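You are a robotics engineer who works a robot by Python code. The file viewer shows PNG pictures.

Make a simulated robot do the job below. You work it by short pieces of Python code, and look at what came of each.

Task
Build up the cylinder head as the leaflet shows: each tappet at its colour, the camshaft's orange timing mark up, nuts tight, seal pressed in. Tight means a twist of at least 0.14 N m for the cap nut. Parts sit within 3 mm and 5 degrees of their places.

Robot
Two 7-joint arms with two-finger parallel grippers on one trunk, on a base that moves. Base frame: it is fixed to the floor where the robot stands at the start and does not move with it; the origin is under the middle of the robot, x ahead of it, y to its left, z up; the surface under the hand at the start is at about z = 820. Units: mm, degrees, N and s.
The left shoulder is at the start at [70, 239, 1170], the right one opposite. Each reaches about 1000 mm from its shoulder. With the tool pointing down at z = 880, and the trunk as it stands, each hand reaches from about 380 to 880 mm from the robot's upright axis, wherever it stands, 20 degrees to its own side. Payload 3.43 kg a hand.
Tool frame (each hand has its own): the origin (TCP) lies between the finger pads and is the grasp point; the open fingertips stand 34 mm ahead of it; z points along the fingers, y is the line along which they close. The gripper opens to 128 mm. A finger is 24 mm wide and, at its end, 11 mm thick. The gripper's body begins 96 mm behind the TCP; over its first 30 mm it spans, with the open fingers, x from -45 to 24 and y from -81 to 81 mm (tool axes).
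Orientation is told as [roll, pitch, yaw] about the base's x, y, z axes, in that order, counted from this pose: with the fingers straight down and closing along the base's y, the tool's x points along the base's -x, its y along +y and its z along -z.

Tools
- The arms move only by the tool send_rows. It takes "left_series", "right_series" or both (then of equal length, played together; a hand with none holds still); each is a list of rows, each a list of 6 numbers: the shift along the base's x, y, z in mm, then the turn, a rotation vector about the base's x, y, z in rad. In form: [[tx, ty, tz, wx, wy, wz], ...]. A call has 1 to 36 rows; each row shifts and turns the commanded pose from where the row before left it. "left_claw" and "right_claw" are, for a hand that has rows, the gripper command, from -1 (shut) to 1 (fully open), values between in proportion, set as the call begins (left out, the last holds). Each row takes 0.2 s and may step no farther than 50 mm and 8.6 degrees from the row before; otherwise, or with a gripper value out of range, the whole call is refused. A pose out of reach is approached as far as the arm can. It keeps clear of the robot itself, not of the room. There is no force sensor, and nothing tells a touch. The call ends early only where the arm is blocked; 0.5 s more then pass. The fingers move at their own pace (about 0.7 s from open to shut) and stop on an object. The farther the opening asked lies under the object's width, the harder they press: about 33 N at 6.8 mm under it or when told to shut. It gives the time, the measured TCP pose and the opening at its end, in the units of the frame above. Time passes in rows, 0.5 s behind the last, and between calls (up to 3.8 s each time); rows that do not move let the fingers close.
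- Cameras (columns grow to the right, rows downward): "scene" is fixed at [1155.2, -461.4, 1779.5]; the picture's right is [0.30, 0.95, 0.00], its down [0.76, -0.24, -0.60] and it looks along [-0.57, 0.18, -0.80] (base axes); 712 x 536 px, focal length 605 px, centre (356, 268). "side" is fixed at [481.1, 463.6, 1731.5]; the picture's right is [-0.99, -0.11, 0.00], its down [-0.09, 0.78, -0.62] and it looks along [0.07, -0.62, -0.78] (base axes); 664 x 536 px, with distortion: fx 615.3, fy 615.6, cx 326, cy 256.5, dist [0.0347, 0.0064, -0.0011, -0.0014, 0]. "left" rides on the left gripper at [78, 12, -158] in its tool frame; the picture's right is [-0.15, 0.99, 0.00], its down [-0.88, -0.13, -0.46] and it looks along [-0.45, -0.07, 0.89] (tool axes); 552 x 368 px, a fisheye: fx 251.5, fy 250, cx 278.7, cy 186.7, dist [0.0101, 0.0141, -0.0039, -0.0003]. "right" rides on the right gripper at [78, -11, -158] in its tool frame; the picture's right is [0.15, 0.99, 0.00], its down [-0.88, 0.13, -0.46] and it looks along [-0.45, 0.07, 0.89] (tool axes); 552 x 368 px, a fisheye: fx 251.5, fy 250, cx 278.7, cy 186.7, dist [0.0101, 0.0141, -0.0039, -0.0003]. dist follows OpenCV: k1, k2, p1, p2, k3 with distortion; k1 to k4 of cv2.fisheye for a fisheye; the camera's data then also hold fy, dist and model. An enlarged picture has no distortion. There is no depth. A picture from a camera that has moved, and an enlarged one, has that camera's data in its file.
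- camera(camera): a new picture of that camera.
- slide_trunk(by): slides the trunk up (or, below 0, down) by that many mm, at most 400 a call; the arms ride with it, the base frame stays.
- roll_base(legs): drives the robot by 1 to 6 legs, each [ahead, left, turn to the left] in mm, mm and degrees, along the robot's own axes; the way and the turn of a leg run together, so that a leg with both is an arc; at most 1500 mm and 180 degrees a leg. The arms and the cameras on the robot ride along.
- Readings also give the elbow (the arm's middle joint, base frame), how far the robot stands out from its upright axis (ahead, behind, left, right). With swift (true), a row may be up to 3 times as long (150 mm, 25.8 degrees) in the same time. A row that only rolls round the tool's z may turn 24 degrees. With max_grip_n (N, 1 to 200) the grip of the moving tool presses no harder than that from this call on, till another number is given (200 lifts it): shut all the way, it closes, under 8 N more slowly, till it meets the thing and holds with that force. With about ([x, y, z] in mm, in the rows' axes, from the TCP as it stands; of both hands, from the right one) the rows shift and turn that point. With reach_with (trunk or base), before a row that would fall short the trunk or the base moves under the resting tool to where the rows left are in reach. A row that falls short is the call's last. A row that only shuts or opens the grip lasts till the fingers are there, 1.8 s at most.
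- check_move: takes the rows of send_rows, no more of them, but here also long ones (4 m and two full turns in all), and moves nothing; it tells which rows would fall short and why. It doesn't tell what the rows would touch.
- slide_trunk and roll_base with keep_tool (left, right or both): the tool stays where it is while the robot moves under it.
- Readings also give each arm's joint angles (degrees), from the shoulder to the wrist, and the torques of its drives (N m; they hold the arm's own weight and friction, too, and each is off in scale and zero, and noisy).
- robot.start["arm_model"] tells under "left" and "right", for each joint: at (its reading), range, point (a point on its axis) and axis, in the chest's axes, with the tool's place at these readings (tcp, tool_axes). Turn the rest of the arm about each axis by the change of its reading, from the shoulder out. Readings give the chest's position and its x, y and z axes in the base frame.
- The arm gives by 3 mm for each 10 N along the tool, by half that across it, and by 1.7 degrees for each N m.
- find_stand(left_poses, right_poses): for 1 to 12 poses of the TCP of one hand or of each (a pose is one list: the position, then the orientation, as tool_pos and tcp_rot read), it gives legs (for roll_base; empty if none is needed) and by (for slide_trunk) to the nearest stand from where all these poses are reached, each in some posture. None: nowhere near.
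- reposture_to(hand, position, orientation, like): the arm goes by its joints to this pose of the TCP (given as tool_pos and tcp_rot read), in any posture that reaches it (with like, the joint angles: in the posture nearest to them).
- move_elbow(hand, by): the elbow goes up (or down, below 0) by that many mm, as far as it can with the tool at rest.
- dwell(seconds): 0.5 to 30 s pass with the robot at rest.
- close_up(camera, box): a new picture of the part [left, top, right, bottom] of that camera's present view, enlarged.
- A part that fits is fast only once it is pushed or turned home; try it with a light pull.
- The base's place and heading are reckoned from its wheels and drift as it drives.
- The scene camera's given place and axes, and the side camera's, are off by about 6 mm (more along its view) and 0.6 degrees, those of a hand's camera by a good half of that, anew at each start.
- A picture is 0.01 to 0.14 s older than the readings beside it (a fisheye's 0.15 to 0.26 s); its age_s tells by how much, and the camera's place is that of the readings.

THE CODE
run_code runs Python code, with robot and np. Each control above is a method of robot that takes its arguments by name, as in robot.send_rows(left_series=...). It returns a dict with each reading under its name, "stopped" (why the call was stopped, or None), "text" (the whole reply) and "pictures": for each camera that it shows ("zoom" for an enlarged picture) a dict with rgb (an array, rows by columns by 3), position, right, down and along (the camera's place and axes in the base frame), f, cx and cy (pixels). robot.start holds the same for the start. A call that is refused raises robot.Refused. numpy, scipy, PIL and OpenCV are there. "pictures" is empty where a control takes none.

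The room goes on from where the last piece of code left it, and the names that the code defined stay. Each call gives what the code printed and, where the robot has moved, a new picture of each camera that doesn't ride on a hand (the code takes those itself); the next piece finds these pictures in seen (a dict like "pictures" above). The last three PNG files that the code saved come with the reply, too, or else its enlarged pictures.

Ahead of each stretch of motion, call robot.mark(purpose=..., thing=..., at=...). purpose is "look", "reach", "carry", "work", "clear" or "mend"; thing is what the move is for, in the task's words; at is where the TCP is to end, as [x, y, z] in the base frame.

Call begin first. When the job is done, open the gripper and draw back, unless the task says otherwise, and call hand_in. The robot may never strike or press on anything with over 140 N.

Request:
begin()

```text
The code runs in /workdir/runs/start0.
t: 0.0
left_tool_pos: [513.1, -99.6, 1187.0]
left_tcp_rot: [0.1, 0.1, 0.0]
left_width: 128.1
left_joint angles: [106.4, 0.9, -70.6, 85.5, -74.3, 110.1, -89.8]
left_joint torques: [23.56, 2.89, 9.09, -2.04, 0.12, 0.19, 0.03]
left_elbow: [478.1, 214.7, 1302.9]
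right_tool_pos: [418.1, -433.9, 1172.3]
right_tcp_rot: [0.2, 0.1, 0.0]
right_width: 127.8
right_joint angles: [-5.9, 120.1, 24.2, 117.0, -55.9, 90.1, -144.8]
right_joint torques: [10.11, 18.31, 8.08, -4.35, 0.17, 0.03, -0.13]
right_elbow: [121.6, -602.9, 1389.6]
trunk travel left (down, up): [-650.0, 290.0]
robot x, y, heading: [-1.1, 1.9, 0.1]
stands out: [578.0, 299.0, 305.0, 694.0]
chest position: [3.9, -2.8, 1169.7]
chest axes: [[1.0, 0.0, -0.0033], [0.0, 1.0, 0.0021], [0.0033, -0.0021, 1.0]]
at 0 s; pictures: scene, side
```

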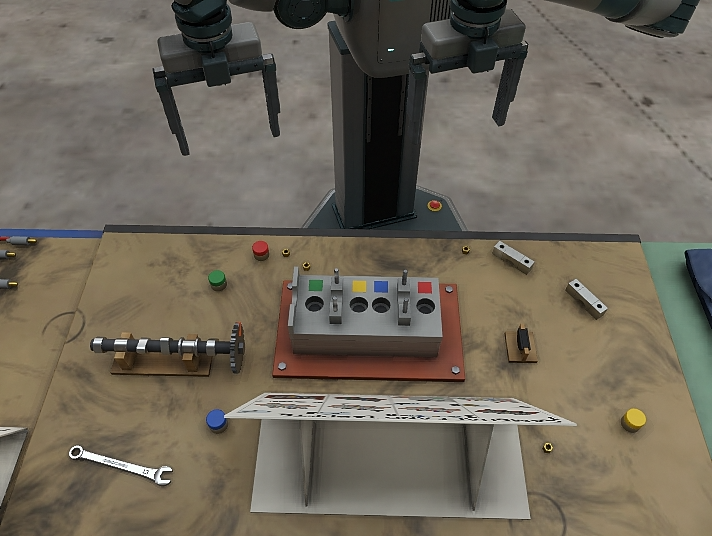

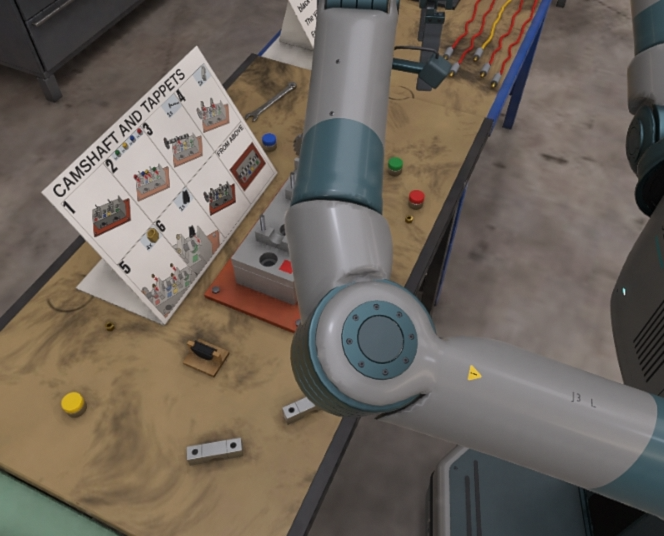

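```python
from PIL import Image
import cv2, json
print(robot.start.keys())
print(robot.start["arm_model"])
def save(p,name,scale=1):
    im=Image.fromarray(np.asarray(p['rgb']).astype(np.uint8))
    if scale!=1: im=im.resize((int(im.width*scale),int(im.height*scale)),Image.LANCZOS)
    im.save(name)
r=robot.close_up(camera="side",box=[30,40,290,330])
z=r['pictures']['zoom']; print({k:v for k,v in z.items() if k!='rgb'}, z['rgb'].shape)
save(z,'a.png')
r=robot.camera(camera="left"); L0=r['pictures']['left']; save(L0,'b.png',2)
print({k:v for k,v in L0.items() if k!='rgb'})
r=robot.camera(camera="right"); R0=r['pictures']['right']; save(R0,'c.png',2)
```

```text
dict_keys(['stopped', 'text', 't', 'left_tool_pos', 'left_tcp_rot', 'left_width', 'left_joint angles', 'left_joint torques', 'left_elbow', 'right_tool_pos', 'right_tcp_rot', 'right_width', 'right_joint angles', 'right_joint torques', 'right_elbow', 'trunk travel left (down, up)', 'robot x, y, heading', 'stands out', 'chest position', 'chest axes', 'pictures', 'arm_model'])
{'left': {'at': [106.43, 0.86, -70.59, 85.47, -74.3, 110.07, -89.79], 'range': [[-66.0, 170.0], [-23.0, 147.0], [-147.0, 147.0], [2.0, 144.0], [-164.0, 164.0], [-115.0, 115.0], [-172.0, 172.0]], 'point': [[66.1, 165.7, 0.2], [66.1, 241.9, 0.1], [189.2, 243.9, 36.8], [473.9, 217.8, 133.2], [504.6, 119.7, 179.0], [503.4, -95.1, 258.2], [503.7, -95.2, 203.2]], 'axis': [[0.0, -1.0, 0.0021], [-0.2861, 0.002, 0.9582], [-0.9581, -0.0157, -0.2861], [0.2747, -0.3342, -0.9016], [0.0056, 0.9382, -0.346], [1.0, -0.0038, 0.0058], [-0.0058, 0.0031, 1.0]], 'slides': [False, False, False, False, False, False, False], 'tcp': [504.7, -95.8, 22.2], 'tool_axes': [[-1.0, 0.0002, -0.0058], [0.0002, 1.0, -0.0031], [0.0058, -0.0031, -1.0]]}, 'right': {'at': [-5.92, 120.1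, 24.18, 117.01, -55.94, 90.13, -144.85], 'range': [[-66.0, 170.0], [-23.0, 147.0], [-147.0, 147.0], [2.0, 144.0], [-164.0, 164.0], [-115.0, 115.0], [-172.0, 172.0]], 'point': [[66.1, -160.9, 0.9], [66.1, -237.0, 1.1], [72.5, -348.1, 65.4], [118.3, -600.5, 224.2], [221.8, -560.5, 243.1], [408.9, -428.7, 244.3], [409.2, -428.9, 189.3]], 'axis': [[0.0, -1.0, 0.0021], [-0.995, 0.0002, 0.0998], [0.05, -0.8641, 0.5008], [-0.3287, 0.4593, 0.8252], [0.8175, 0.5759, 0.0051], [-0.5759, 0.8175, -0.0056], [0.0056, -0.0029, -1.0]], 'slides': [False, False, False, False, False, False, False], 'tcp': [410.2, -429.4, 8.3], 'tool_axes': [[-1.0, -0.0002, -0.0056], [-0.0001, 1.0, -0.0029], [0.0056, -0.0029, -1.0]]}}
{'position': array([ 481.1,  463.6, 1731.5]), 'right': array([-0.9934, -0.1143,  0.    ]), 'down': array([-0.0896,  0.7791, -0.6205]), 'along': array([ 0.0709, -0.6164, -0.7842]), 'f': 1143.4, 'cx': 637.2, 'cy': 399.7, 'age_s': 0.07} (536, 664, 3)
{'position': array([ 436.6,  -89.7, 1345.7]), 'right': array([0.147 , 0.9891, 0.0023]), 'down': array([ 0.8807, -0.1319,  0.4549]), 'along': array([ 0.4503, -0.0649, -0.8905]), 'f': 251.5, 'cx': 278.7, 'cy': 186.7, 'fy': 250.0, 'dist': array([ 0.0101,  0.0141, -0.0039, -0.0003]), 'model': 'fisheye', 'age_s': 0.251}
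at 0 s; pictures: a.png, b.png, c.png
```

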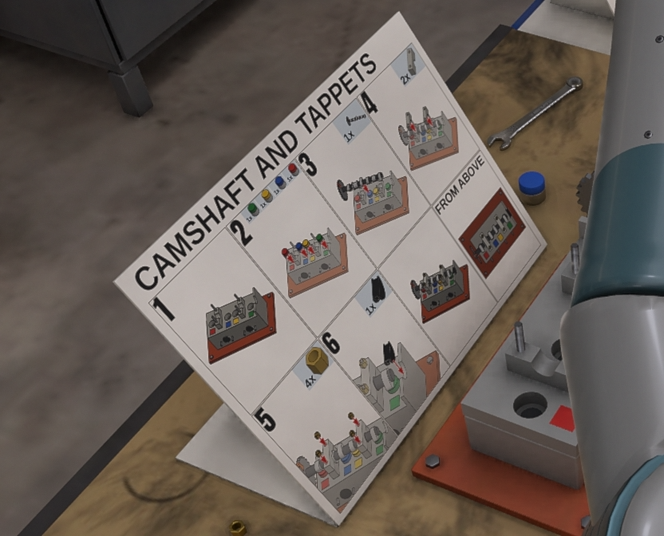

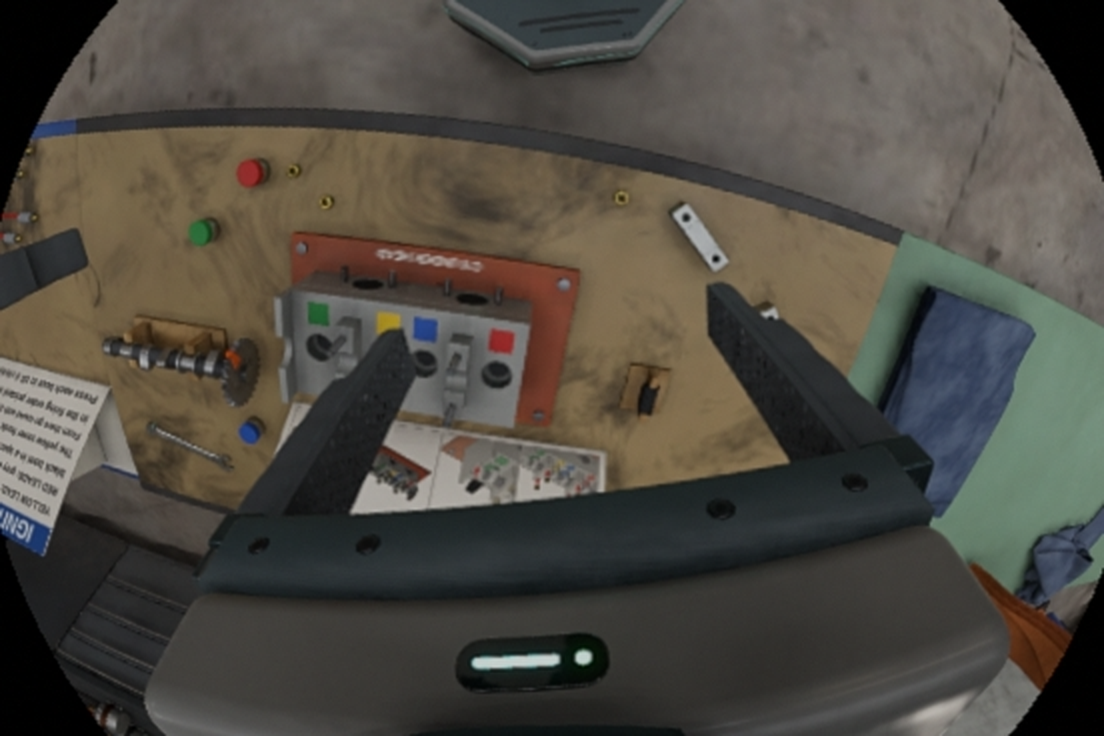

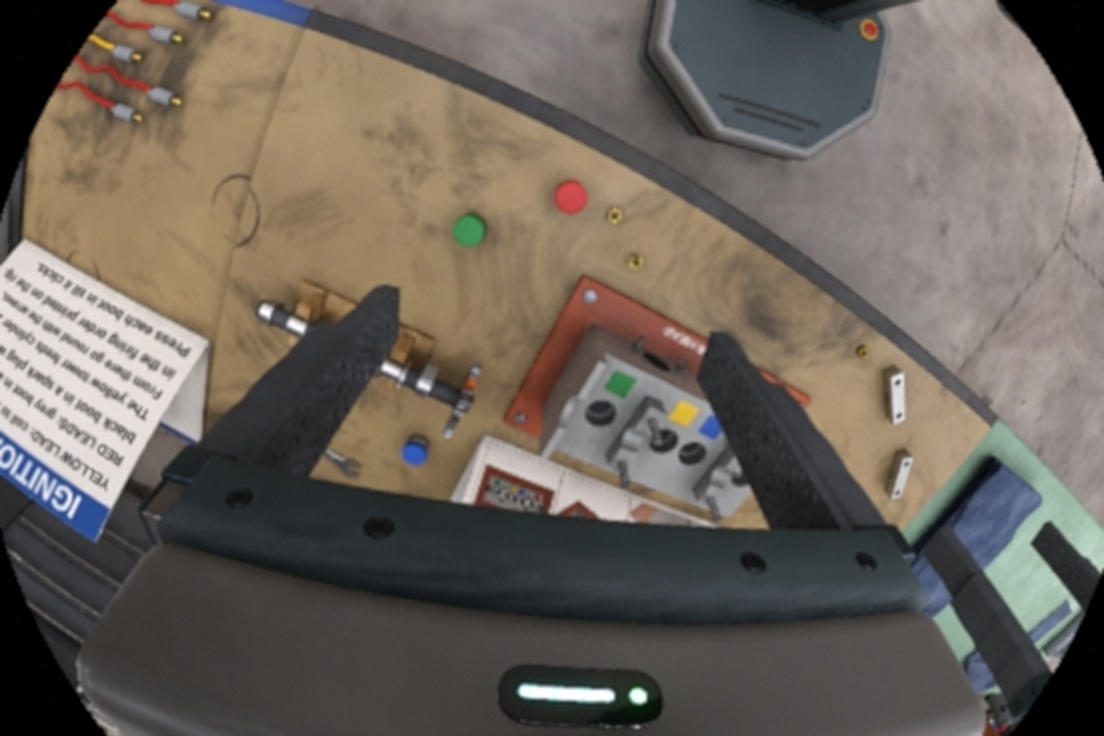

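```python
def zoom(cam,box):
    return robot.close_up(camera=cam,box=[int(b) for b in box])['pictures']['zoom']
def ray(p,u,v):
    if p.get('model')=='fisheye':
        K=np.array([[p['f'],0,p['cx']],[0,p['fy'],p['cy']],[0,0,1.]])
        q=cv2.fisheye.undistortPoints(np.array([[[u,v]]],float),K,np.array(p['dist'],float))[0,0]
    elif 'dist' in p:
        K=np.array([[p['f'],0,p['cx']],[0,p['fy'],p['cy']],[0,0,1.]])
        q=cv2.undistortPoints(np.array([[[u,v]]],float),K,np.array(p['dist'],float))[0,0]
    else:
        q=[(u-p['cx'])/p['f'],(v-p['cy'])/p['f']]
    d=np.array(p['right'])*q[0]+np.array(p['down'])*q[1]+np.array(p['along'])
    return np.array(p['position'],float),d/np.linalg.norm(d)
def onz(p,u,v,z):
    o,d=ray(p,u,v); return o+d*(z-o[2])/d[2]
def proj(p,X):
    X=np.atleast_2d(np.array(X,float))-np.array(p['position'])
    c=np.stack([X@np.array(p['right']),X@np.array(p['down']),X@np.array(p['along'])],1)
    if p.get('model')=='fisheye':
        r=np.hypot(c[:,0],c[:,1]); th=np.arctan2(r,c[:,2]); k=p['dist']
        td=th*(1+k[0]*th**2+k[1]*th**4+k[2]*th**6+k[3]*th**8)
        return np.stack([p['f']*td*c[:,0]/np.maximum(r,1e-9)+p['cx'],p['fy']*td*c[:,1]/np.maximum(r,1e-9)+p['cy']],1)
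    x=c[:,0]/c[:,2]; y=c[:,1]/c[:,2]
    if 'dist' in p:
        k=p['dist']; r2=x*x+y*y; f=1+k[0]*r2+k[1]*r2**2+k[4]*r2**3
        x,y=x*f+2*k[2]*x*y+k[3]*(r2+2*x*x), y*f+k[2]*(r2+2*y*y)+2*k[3]*x*y
    return np.stack([p['f']*x+p['cx'],p.get('fy',p['f'])*y+p['cy']],1)
def tri(obs):
    A=np.zeros((3,3));b=np.zeros(3)
    rs=[ray(*o) for o in obs]
    for o,d in rs:
        M=np.eye(3)-np.outer(d,d);A+=M;b+=M@o
    X=np.linalg.solve(A,b)
    return X,[round(float(np.linalg.norm(np.cross(X-o,d))),1) for o,d in rs]
S0=robot.start['pictures']['scene']; D0=robot.start['pictures']['side']
for p in (S0,D0): print({k:v for k,v in p.items() if k!='rgb'})
src=np.float32([[113,281],[401,11],[547,244],[337,524]])
W,H=2000,1400
Hm=cv2.getPerspectiveTransform(np.float32([[0,0],[W,0],[W,H],[0,H]]),src)
yy,xx=np.mgrid[0:H,0:W]
pts=cv2.perspectiveTransform(np.stack([xx,yy],-1).reshape(-1,1,2).astype(np.float32),Hm)[:,0]
q=(pts-[z['cx'],z['cy']])/z['f']
dirs=q[:,0:1]*z['right']+q[:,1:2]*z['down']+z['along']
P=z['position']+dirs*1000
out=np.zeros((H,W,3),np.uint8); best=np.full((H,W),-1e9)
for cx in (90,160,230):
  for cy in (90,150,210,280):
    zz=zoom('side',[cx-55,cy-44,cx+55,cy+44])
    uv=proj(zz,P).reshape(H,W,2).astype(np.float32)
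    h,w=zz['rgb'].shape[:2]
    sc=np.minimum(np.minimum(uv[...,0],w-uv[...,0]),np.minimum(uv[...,1],h-uv[...,1]))
    im=cv2.remap(zz['rgb'].astype(np.uint8),uv[...,0],uv[...,1],cv2.INTER_CUBIC)
    m=sc>best; out[m]=im[m]; best[m]=sc[m]
Image.fromarray(out).save('a.png')
Image.fromarray(out[150:800]).save('b.png')
Image.fromarray(out[750:]).save('c.png')
```

```text
{'position': array([1155.2, -461.4, 1779.5]), 'right': array([0.3015, 0.9535, 0.    ]), 'down': array([ 0.7623, -0.241 , -0.6006]), 'along': array([-0.5727,  0.1811, -0.7995]), 'f': 605.4, 'cx': 356.0, 'cy': 268.0, 'age_s': 0.091}
{'position': array([ 481.1,  463.6, 1731.5]), 'right': array([-0.9934, -0.1143,  0.    ]), 'down': array([-0.0896,  0.7791, -0.6205]), 'along': array([ 0.0709, -0.6164, -0.7842]), 'f': 615.3, 'cx': 326.0, 'cy': 256.5, 'fy': 615.6, 'dist': array([ 0.0347,  0.0064, -0.0011, -0.0014,  0.    ]), 'model': 'radial', 'age_s': 0.07}
at 0 s; pictures: a.png, b.png, c.png
```

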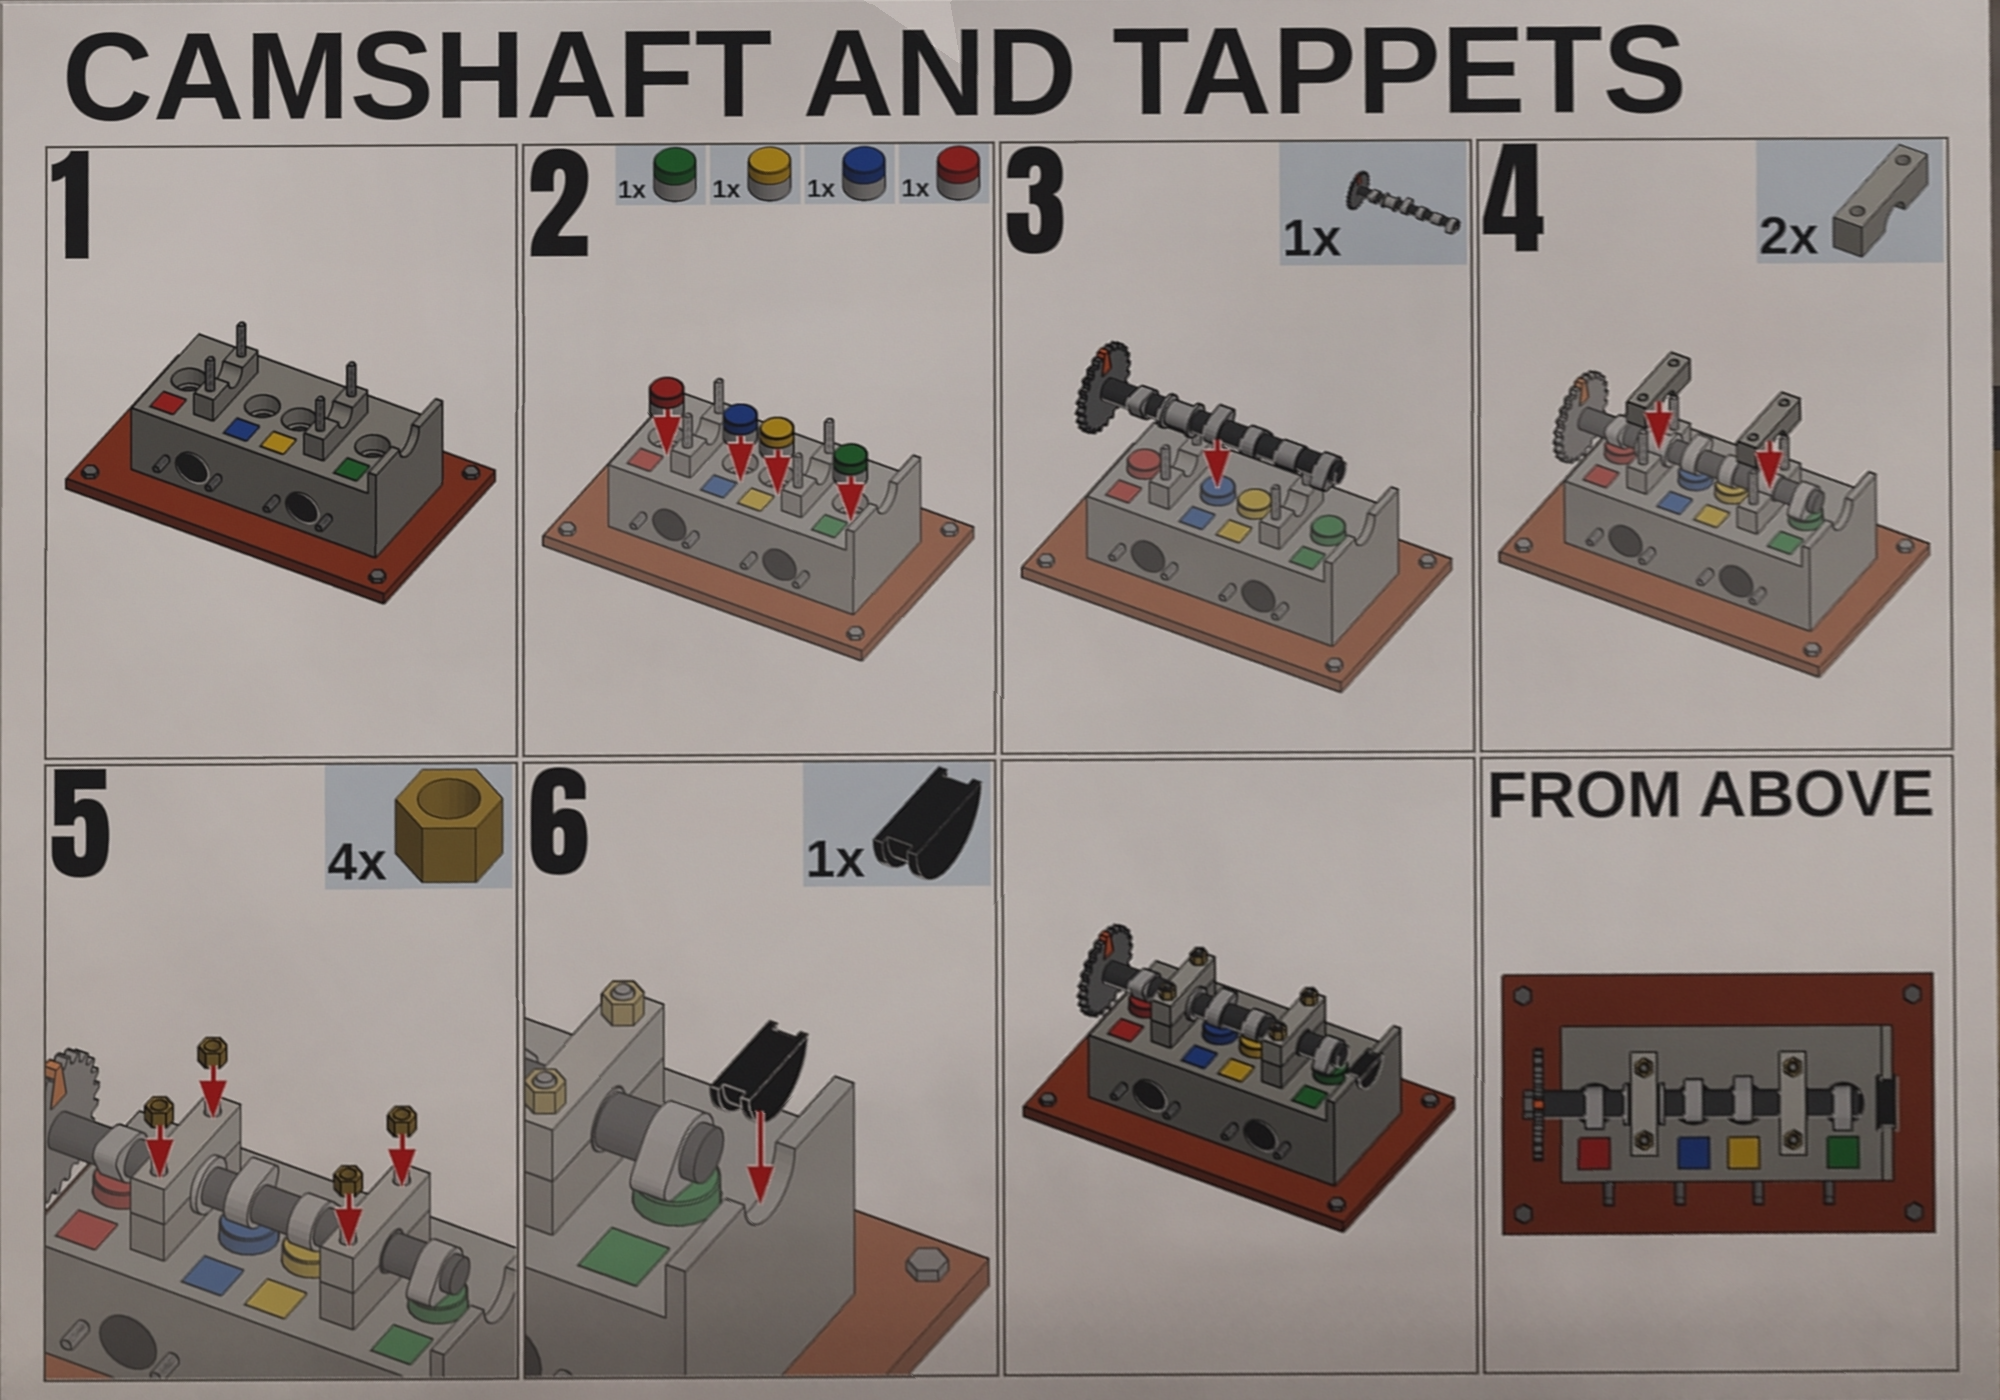

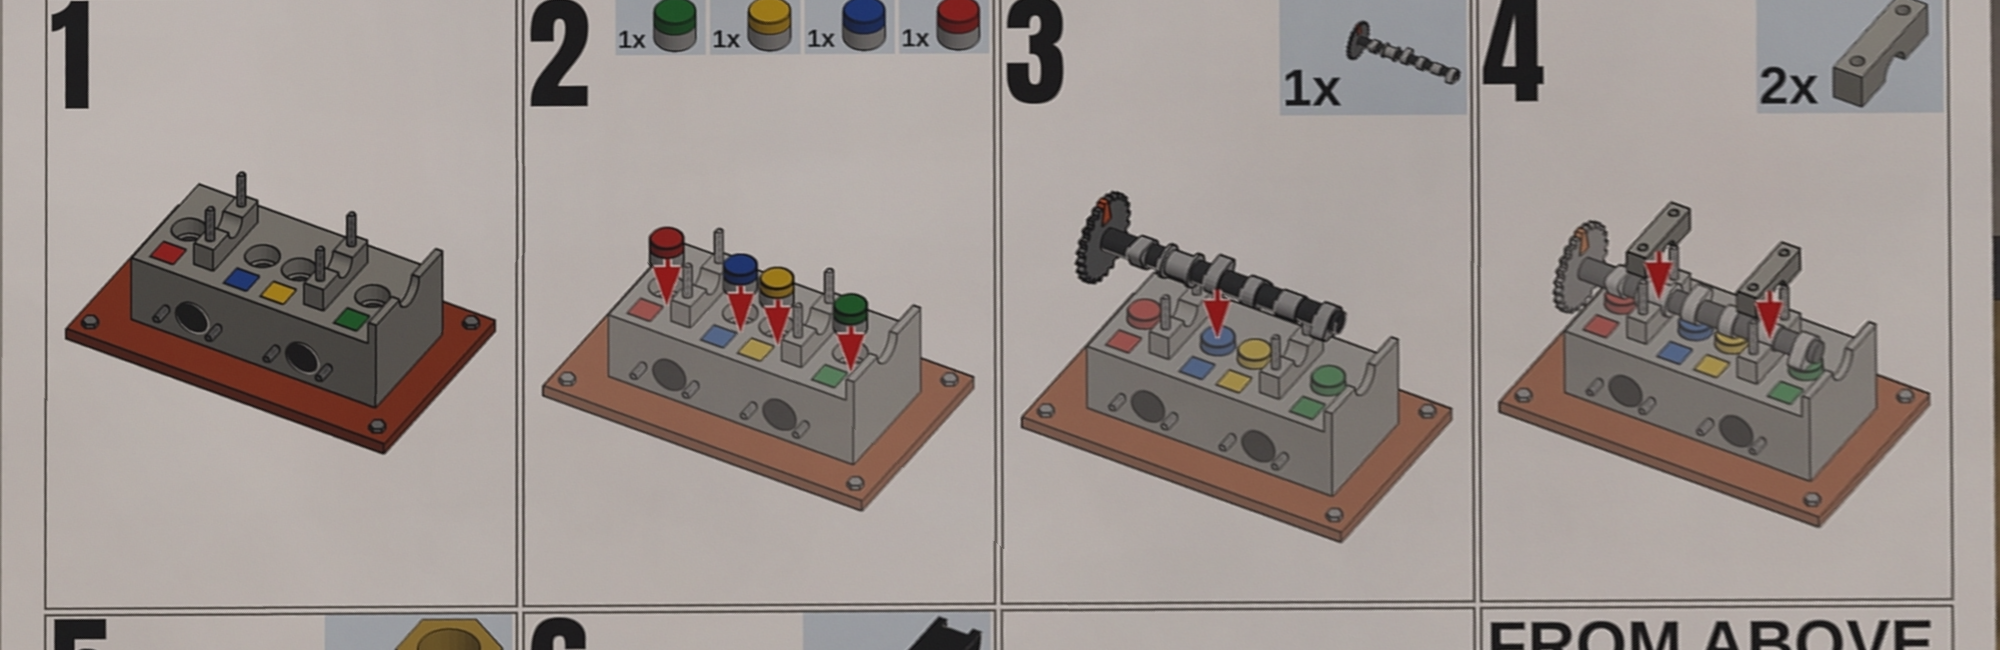

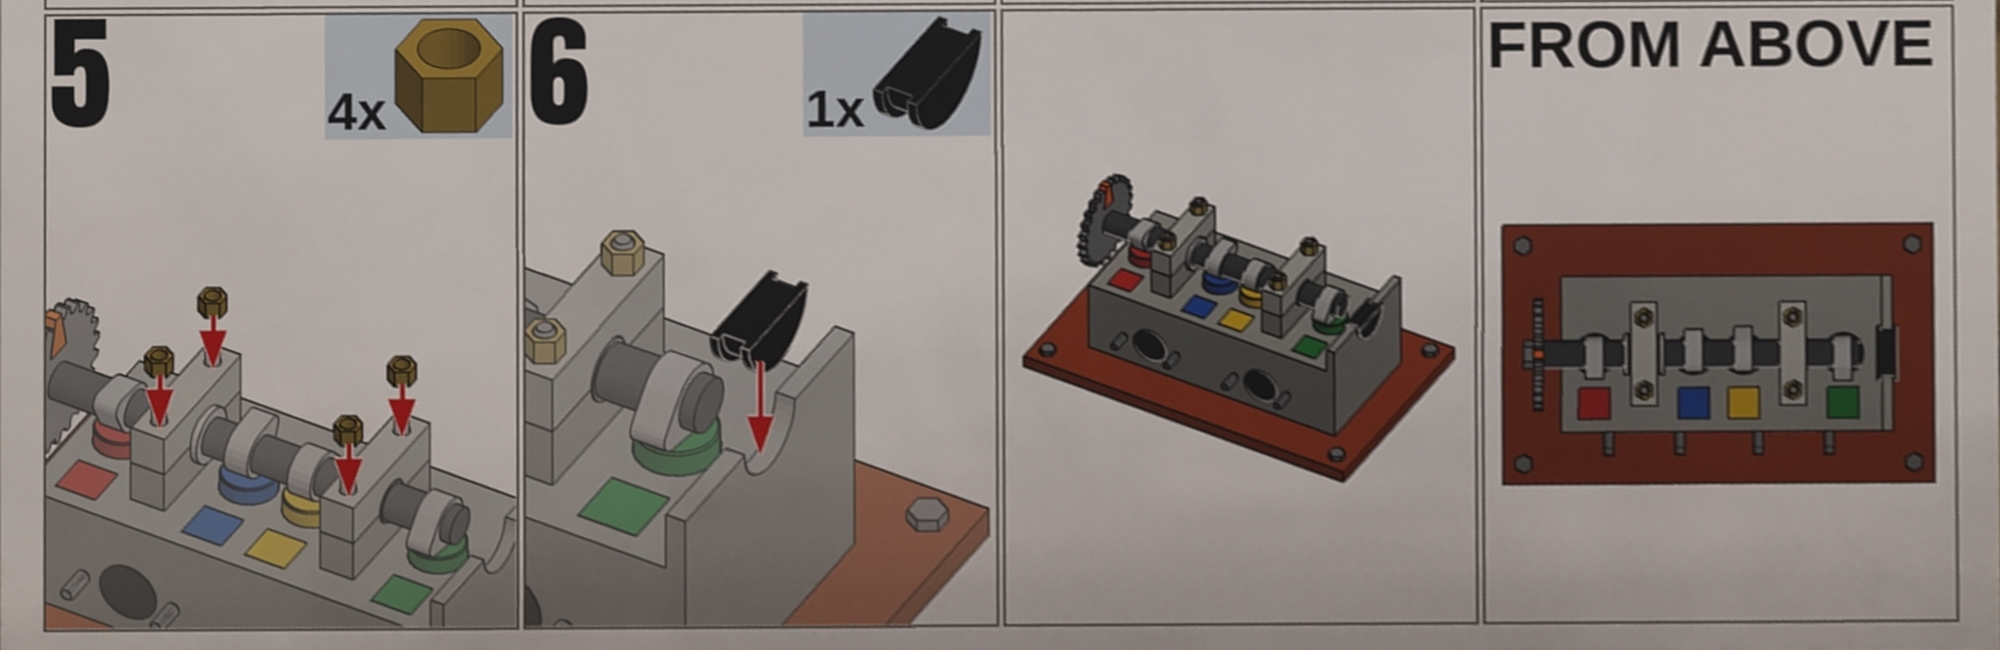

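```python
Z={}
Z['head']=zoom('scene',[265,240,475,398]); save(Z['head'],'a.png',2)
Z['cam']=zoom('scene',[80,290,260,425]); save(Z['cam'],'b.png',2)
Z['caps']=zoom('scene',[450,225,640,370]); save(Z['caps'],'c.png',2)
for k in Z: print(k,Z[k]['rgb'].shape,Z[k]['f'],Z[k]['cx'],Z[k]['cy'])
```

```text
head (536, 712, 3) 2052.4 308.5 95.1
cam (536, 712, 3) 2394.5 1091.7 -86.0
caps (536, 712, 3) 2237.7 -342.6 159.0
at 0 s; pictures: a.png, b.png, c.png
```

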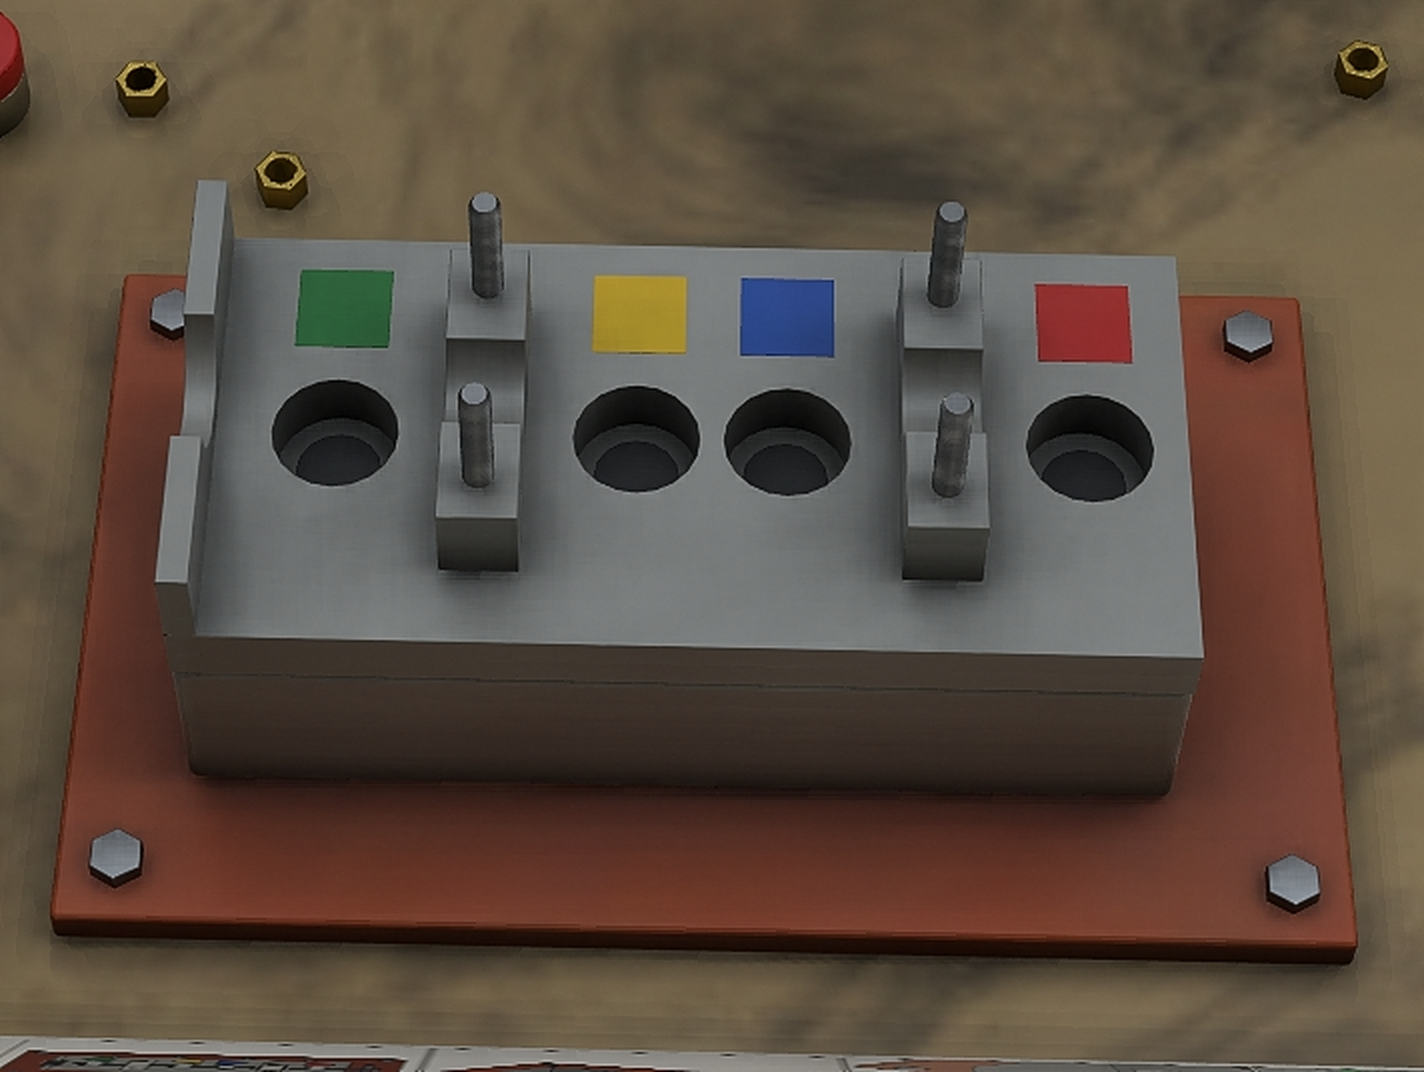

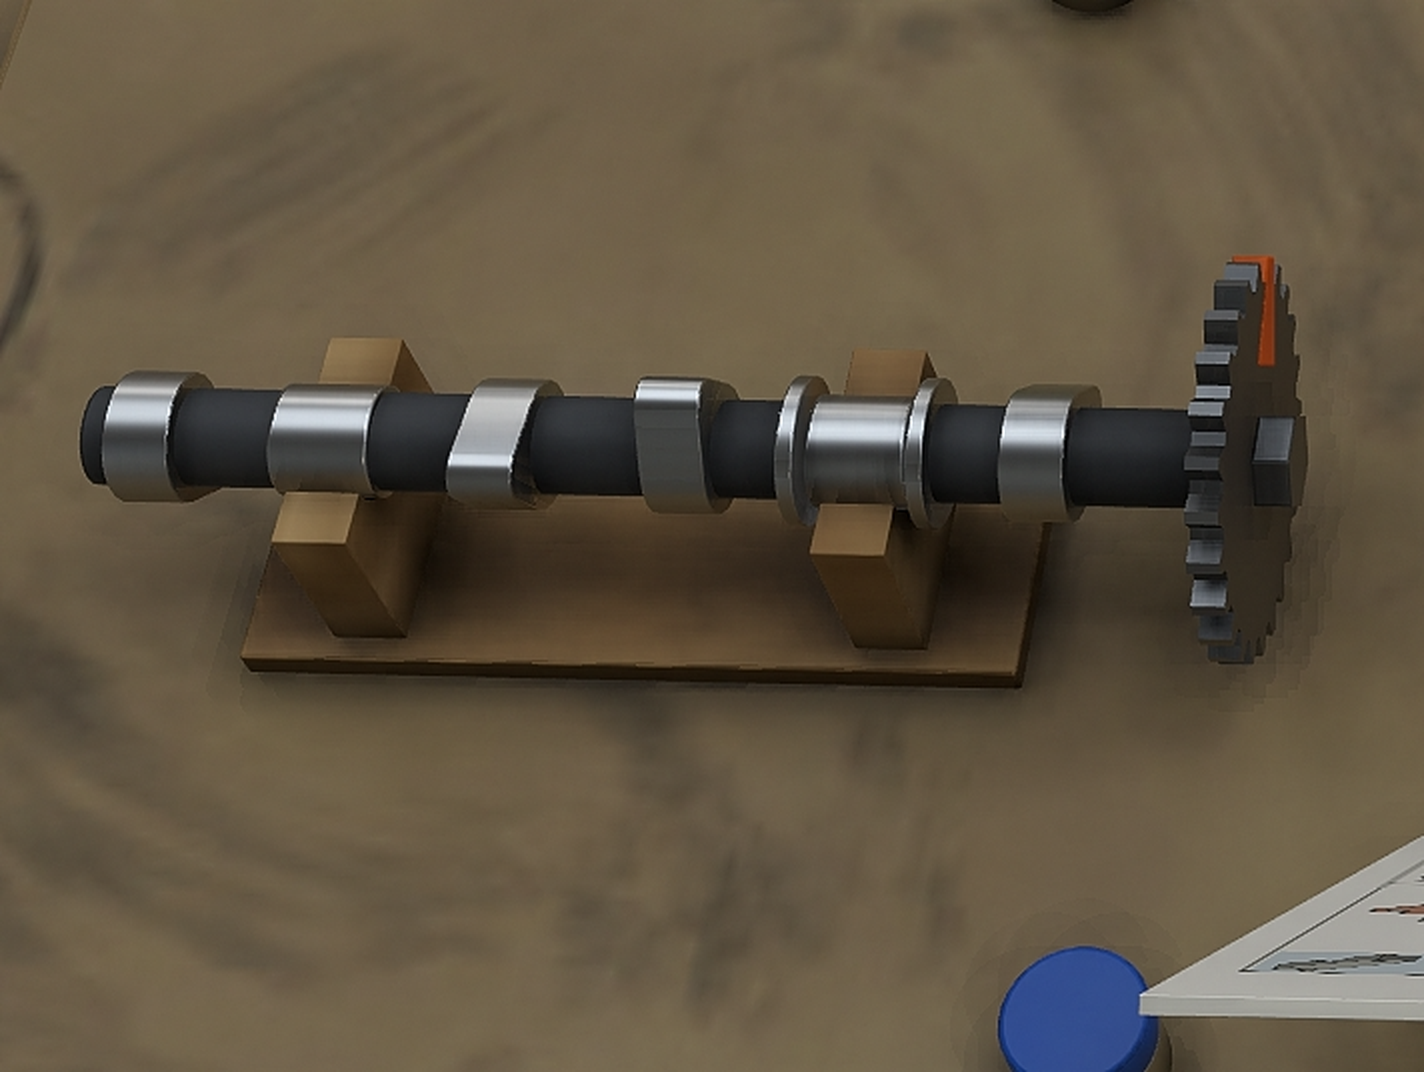

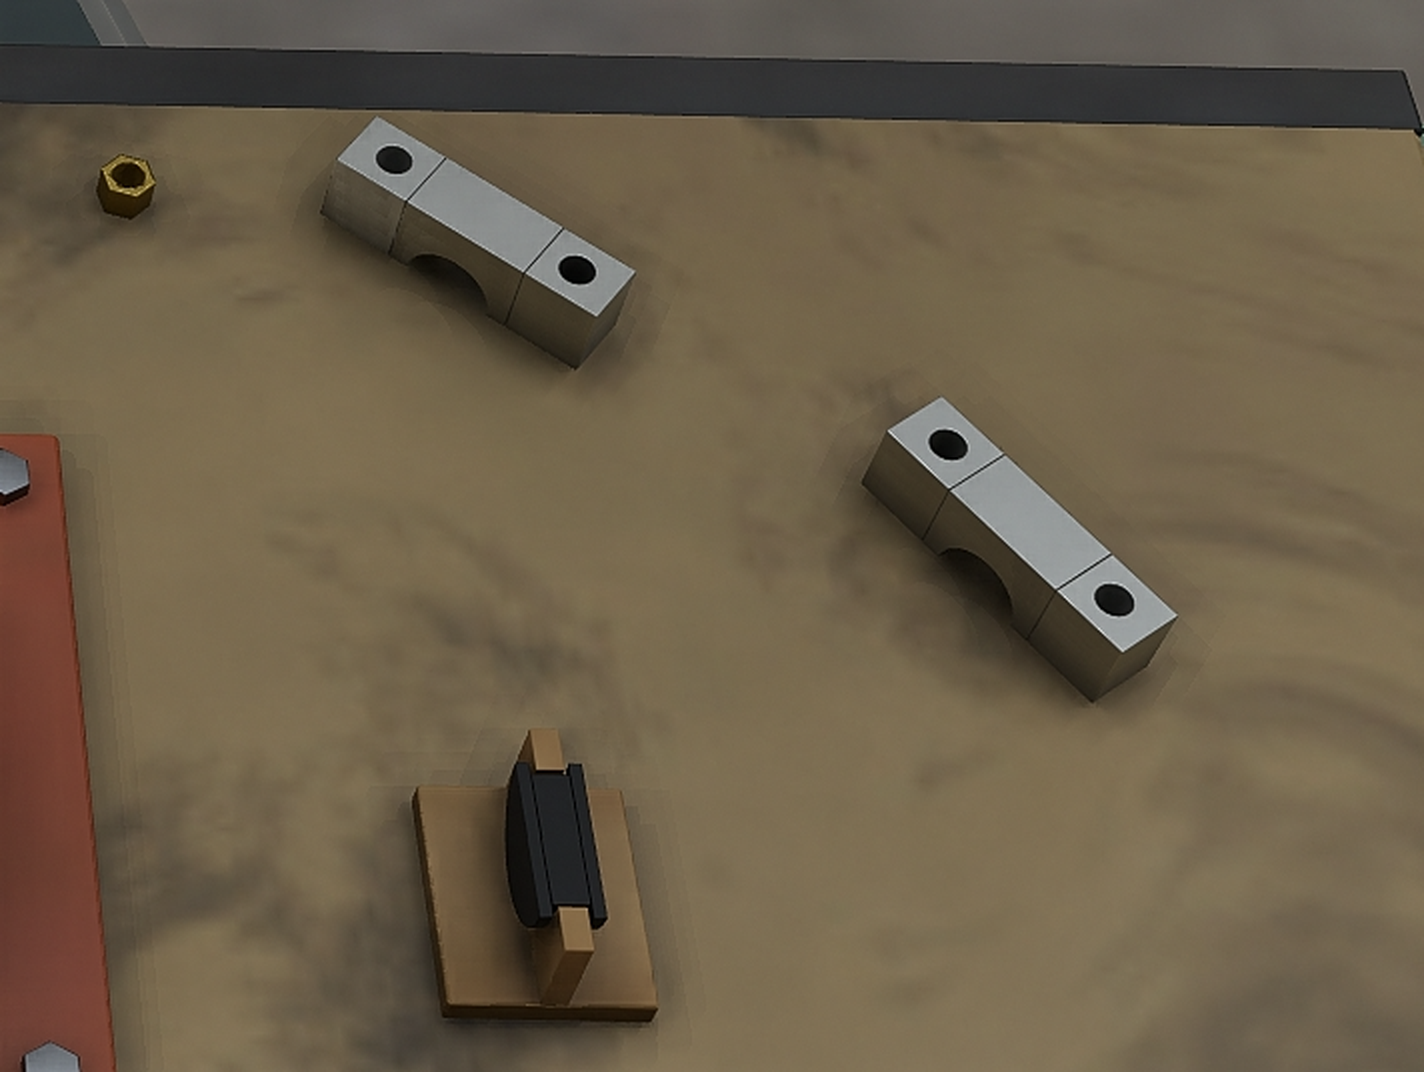

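```python
Z['Lhead']=zoom('left',[130,105,300,220]); save(Z['Lhead'],'a.png',2.5)
Z['Rhead']=zoom('right',[225,120,435,265]); save(Z['Rhead'],'b.png',2.5)
Z['Dhead']=zoom('side',[170,160,400,345]); save(Z['Dhead'],'c.png',2)
for k in Z: print(k,{a:b for a,b in Z[k].items() if a!='rgb'},Z[k]['rgb'].shape)
for n,(u,v),zz in [('red',(260,247),846),('green',(217,277),846),('blue',(216,418),846),('yellow',(634,416),846),('n1',(286,251),830),('n2',(306,264),830),('n3',(466,249),830),('n4',(548,446),830),('cap1',(514,254),842),('cap2',(587,295),842),('seal',(523,338),860),('cam',(165,346),870),('wrench',(120,465),822),('bore g',(314,303),890),('bore r',(425,306),890)]:
    print(n,onz(S0,u,v,zz).round(0))
```

```text
head {'position': array([1155.2, -461.4, 1779.5]), 'right': array([0.3015, 0.9535, 0.    ]), 'down': array([ 0.7623, -0.241 , -0.6006]), 'along': array([-0.5727,  0.1811, -0.7995]), 'f': 2052.4, 'cx': 308.5, 'cy': 95.1, 'age_s': 0.091} (536, 712, 3)
cam {'position': array([1155.2, -461.4, 1779.5]), 'right': array([0.3015, 0.9535, 0.    ]), 'down': array([ 0.7623, -0.241 , -0.6006]), 'along': array([-0.5727,  0.1811, -0.7995]), 'f': 2394.5, 'cx': 1091.7, 'cy': -86.0, 'age_s': 0.091} (536, 712, 3)
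caps {'position': array([1155.2, -461.4, 1779.5]), 'right': array([0.3015, 0.9535, 0.    ]), 'down': array([ 0.7623, -0.241 , -0.6006]), 'along': array([-0.5727,  0.1811, -0.7995]), 'f': 2237.7, 'cx': -342.6, 'cy': 159.0, 'age_s': 0.091} (536, 712, 3)
Lhead {'position': array([ 436.6,  -89.7, 1345.7]), 'right': array([0.147 , 0.9891, 0.0023]), 'down': array([ 0.8807, -0.1319,  0.4549]), 'along': array([ 0.4503, -0.0649, -0.8905]), 'f': 705.5, 'cx': 489.7, 'cy': 357.9, 'age_s': 0.251} (552, 552, 3)
Rhead {'position': array([ 341. , -444.6, 1331.1]), 'right': array([-0.1458,  0.9893,  0.0014]), 'down': array([0.8809, 0.1292, 0.4553]), 'along': array([ 0.4503,  0.0676, -0.8903]), 'f': 573.8, 'cx': 128.4, 'cy': 259.2, 'age_s': 0.235} (552, 552, 3)
Dhead {'position': array([ 481.1,  463.6, 1731.5]), 'right': array([-0.9934, -0.1143,  0.    ]), 'down': array([-0.0896,  0.7791, -0.6205]), 'along': array([ 0.0709, -0.6164, -0.7842]), 'f': 1780.4, 'cx': 449.7, 'cy': 279.5, 'age_s': 0.07} (536, 664, 3)
red [ 380. -416.  846.]
green [ 427. -509.  846.]
blue [ 709. -559.  846.]
yellow [911.  91. 846.]
n1 [ 392. -367.  830.]
n2 [ 436. -337.  830.]
n3 [496. -21. 830.]
n4 [909. -60. 830.]
cap1 [545.  58. 842.]
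cap2 [675. 145. 842.]
seal [730. -21. 860.]
cam [ 564. -618.  870.]
wrench [ 730. -720.  822.]
bore g [ 569. -354.  890.]
bore r [ 634. -170.  890.]
at 0 s; pictures: a.png, b.png, c.png
```

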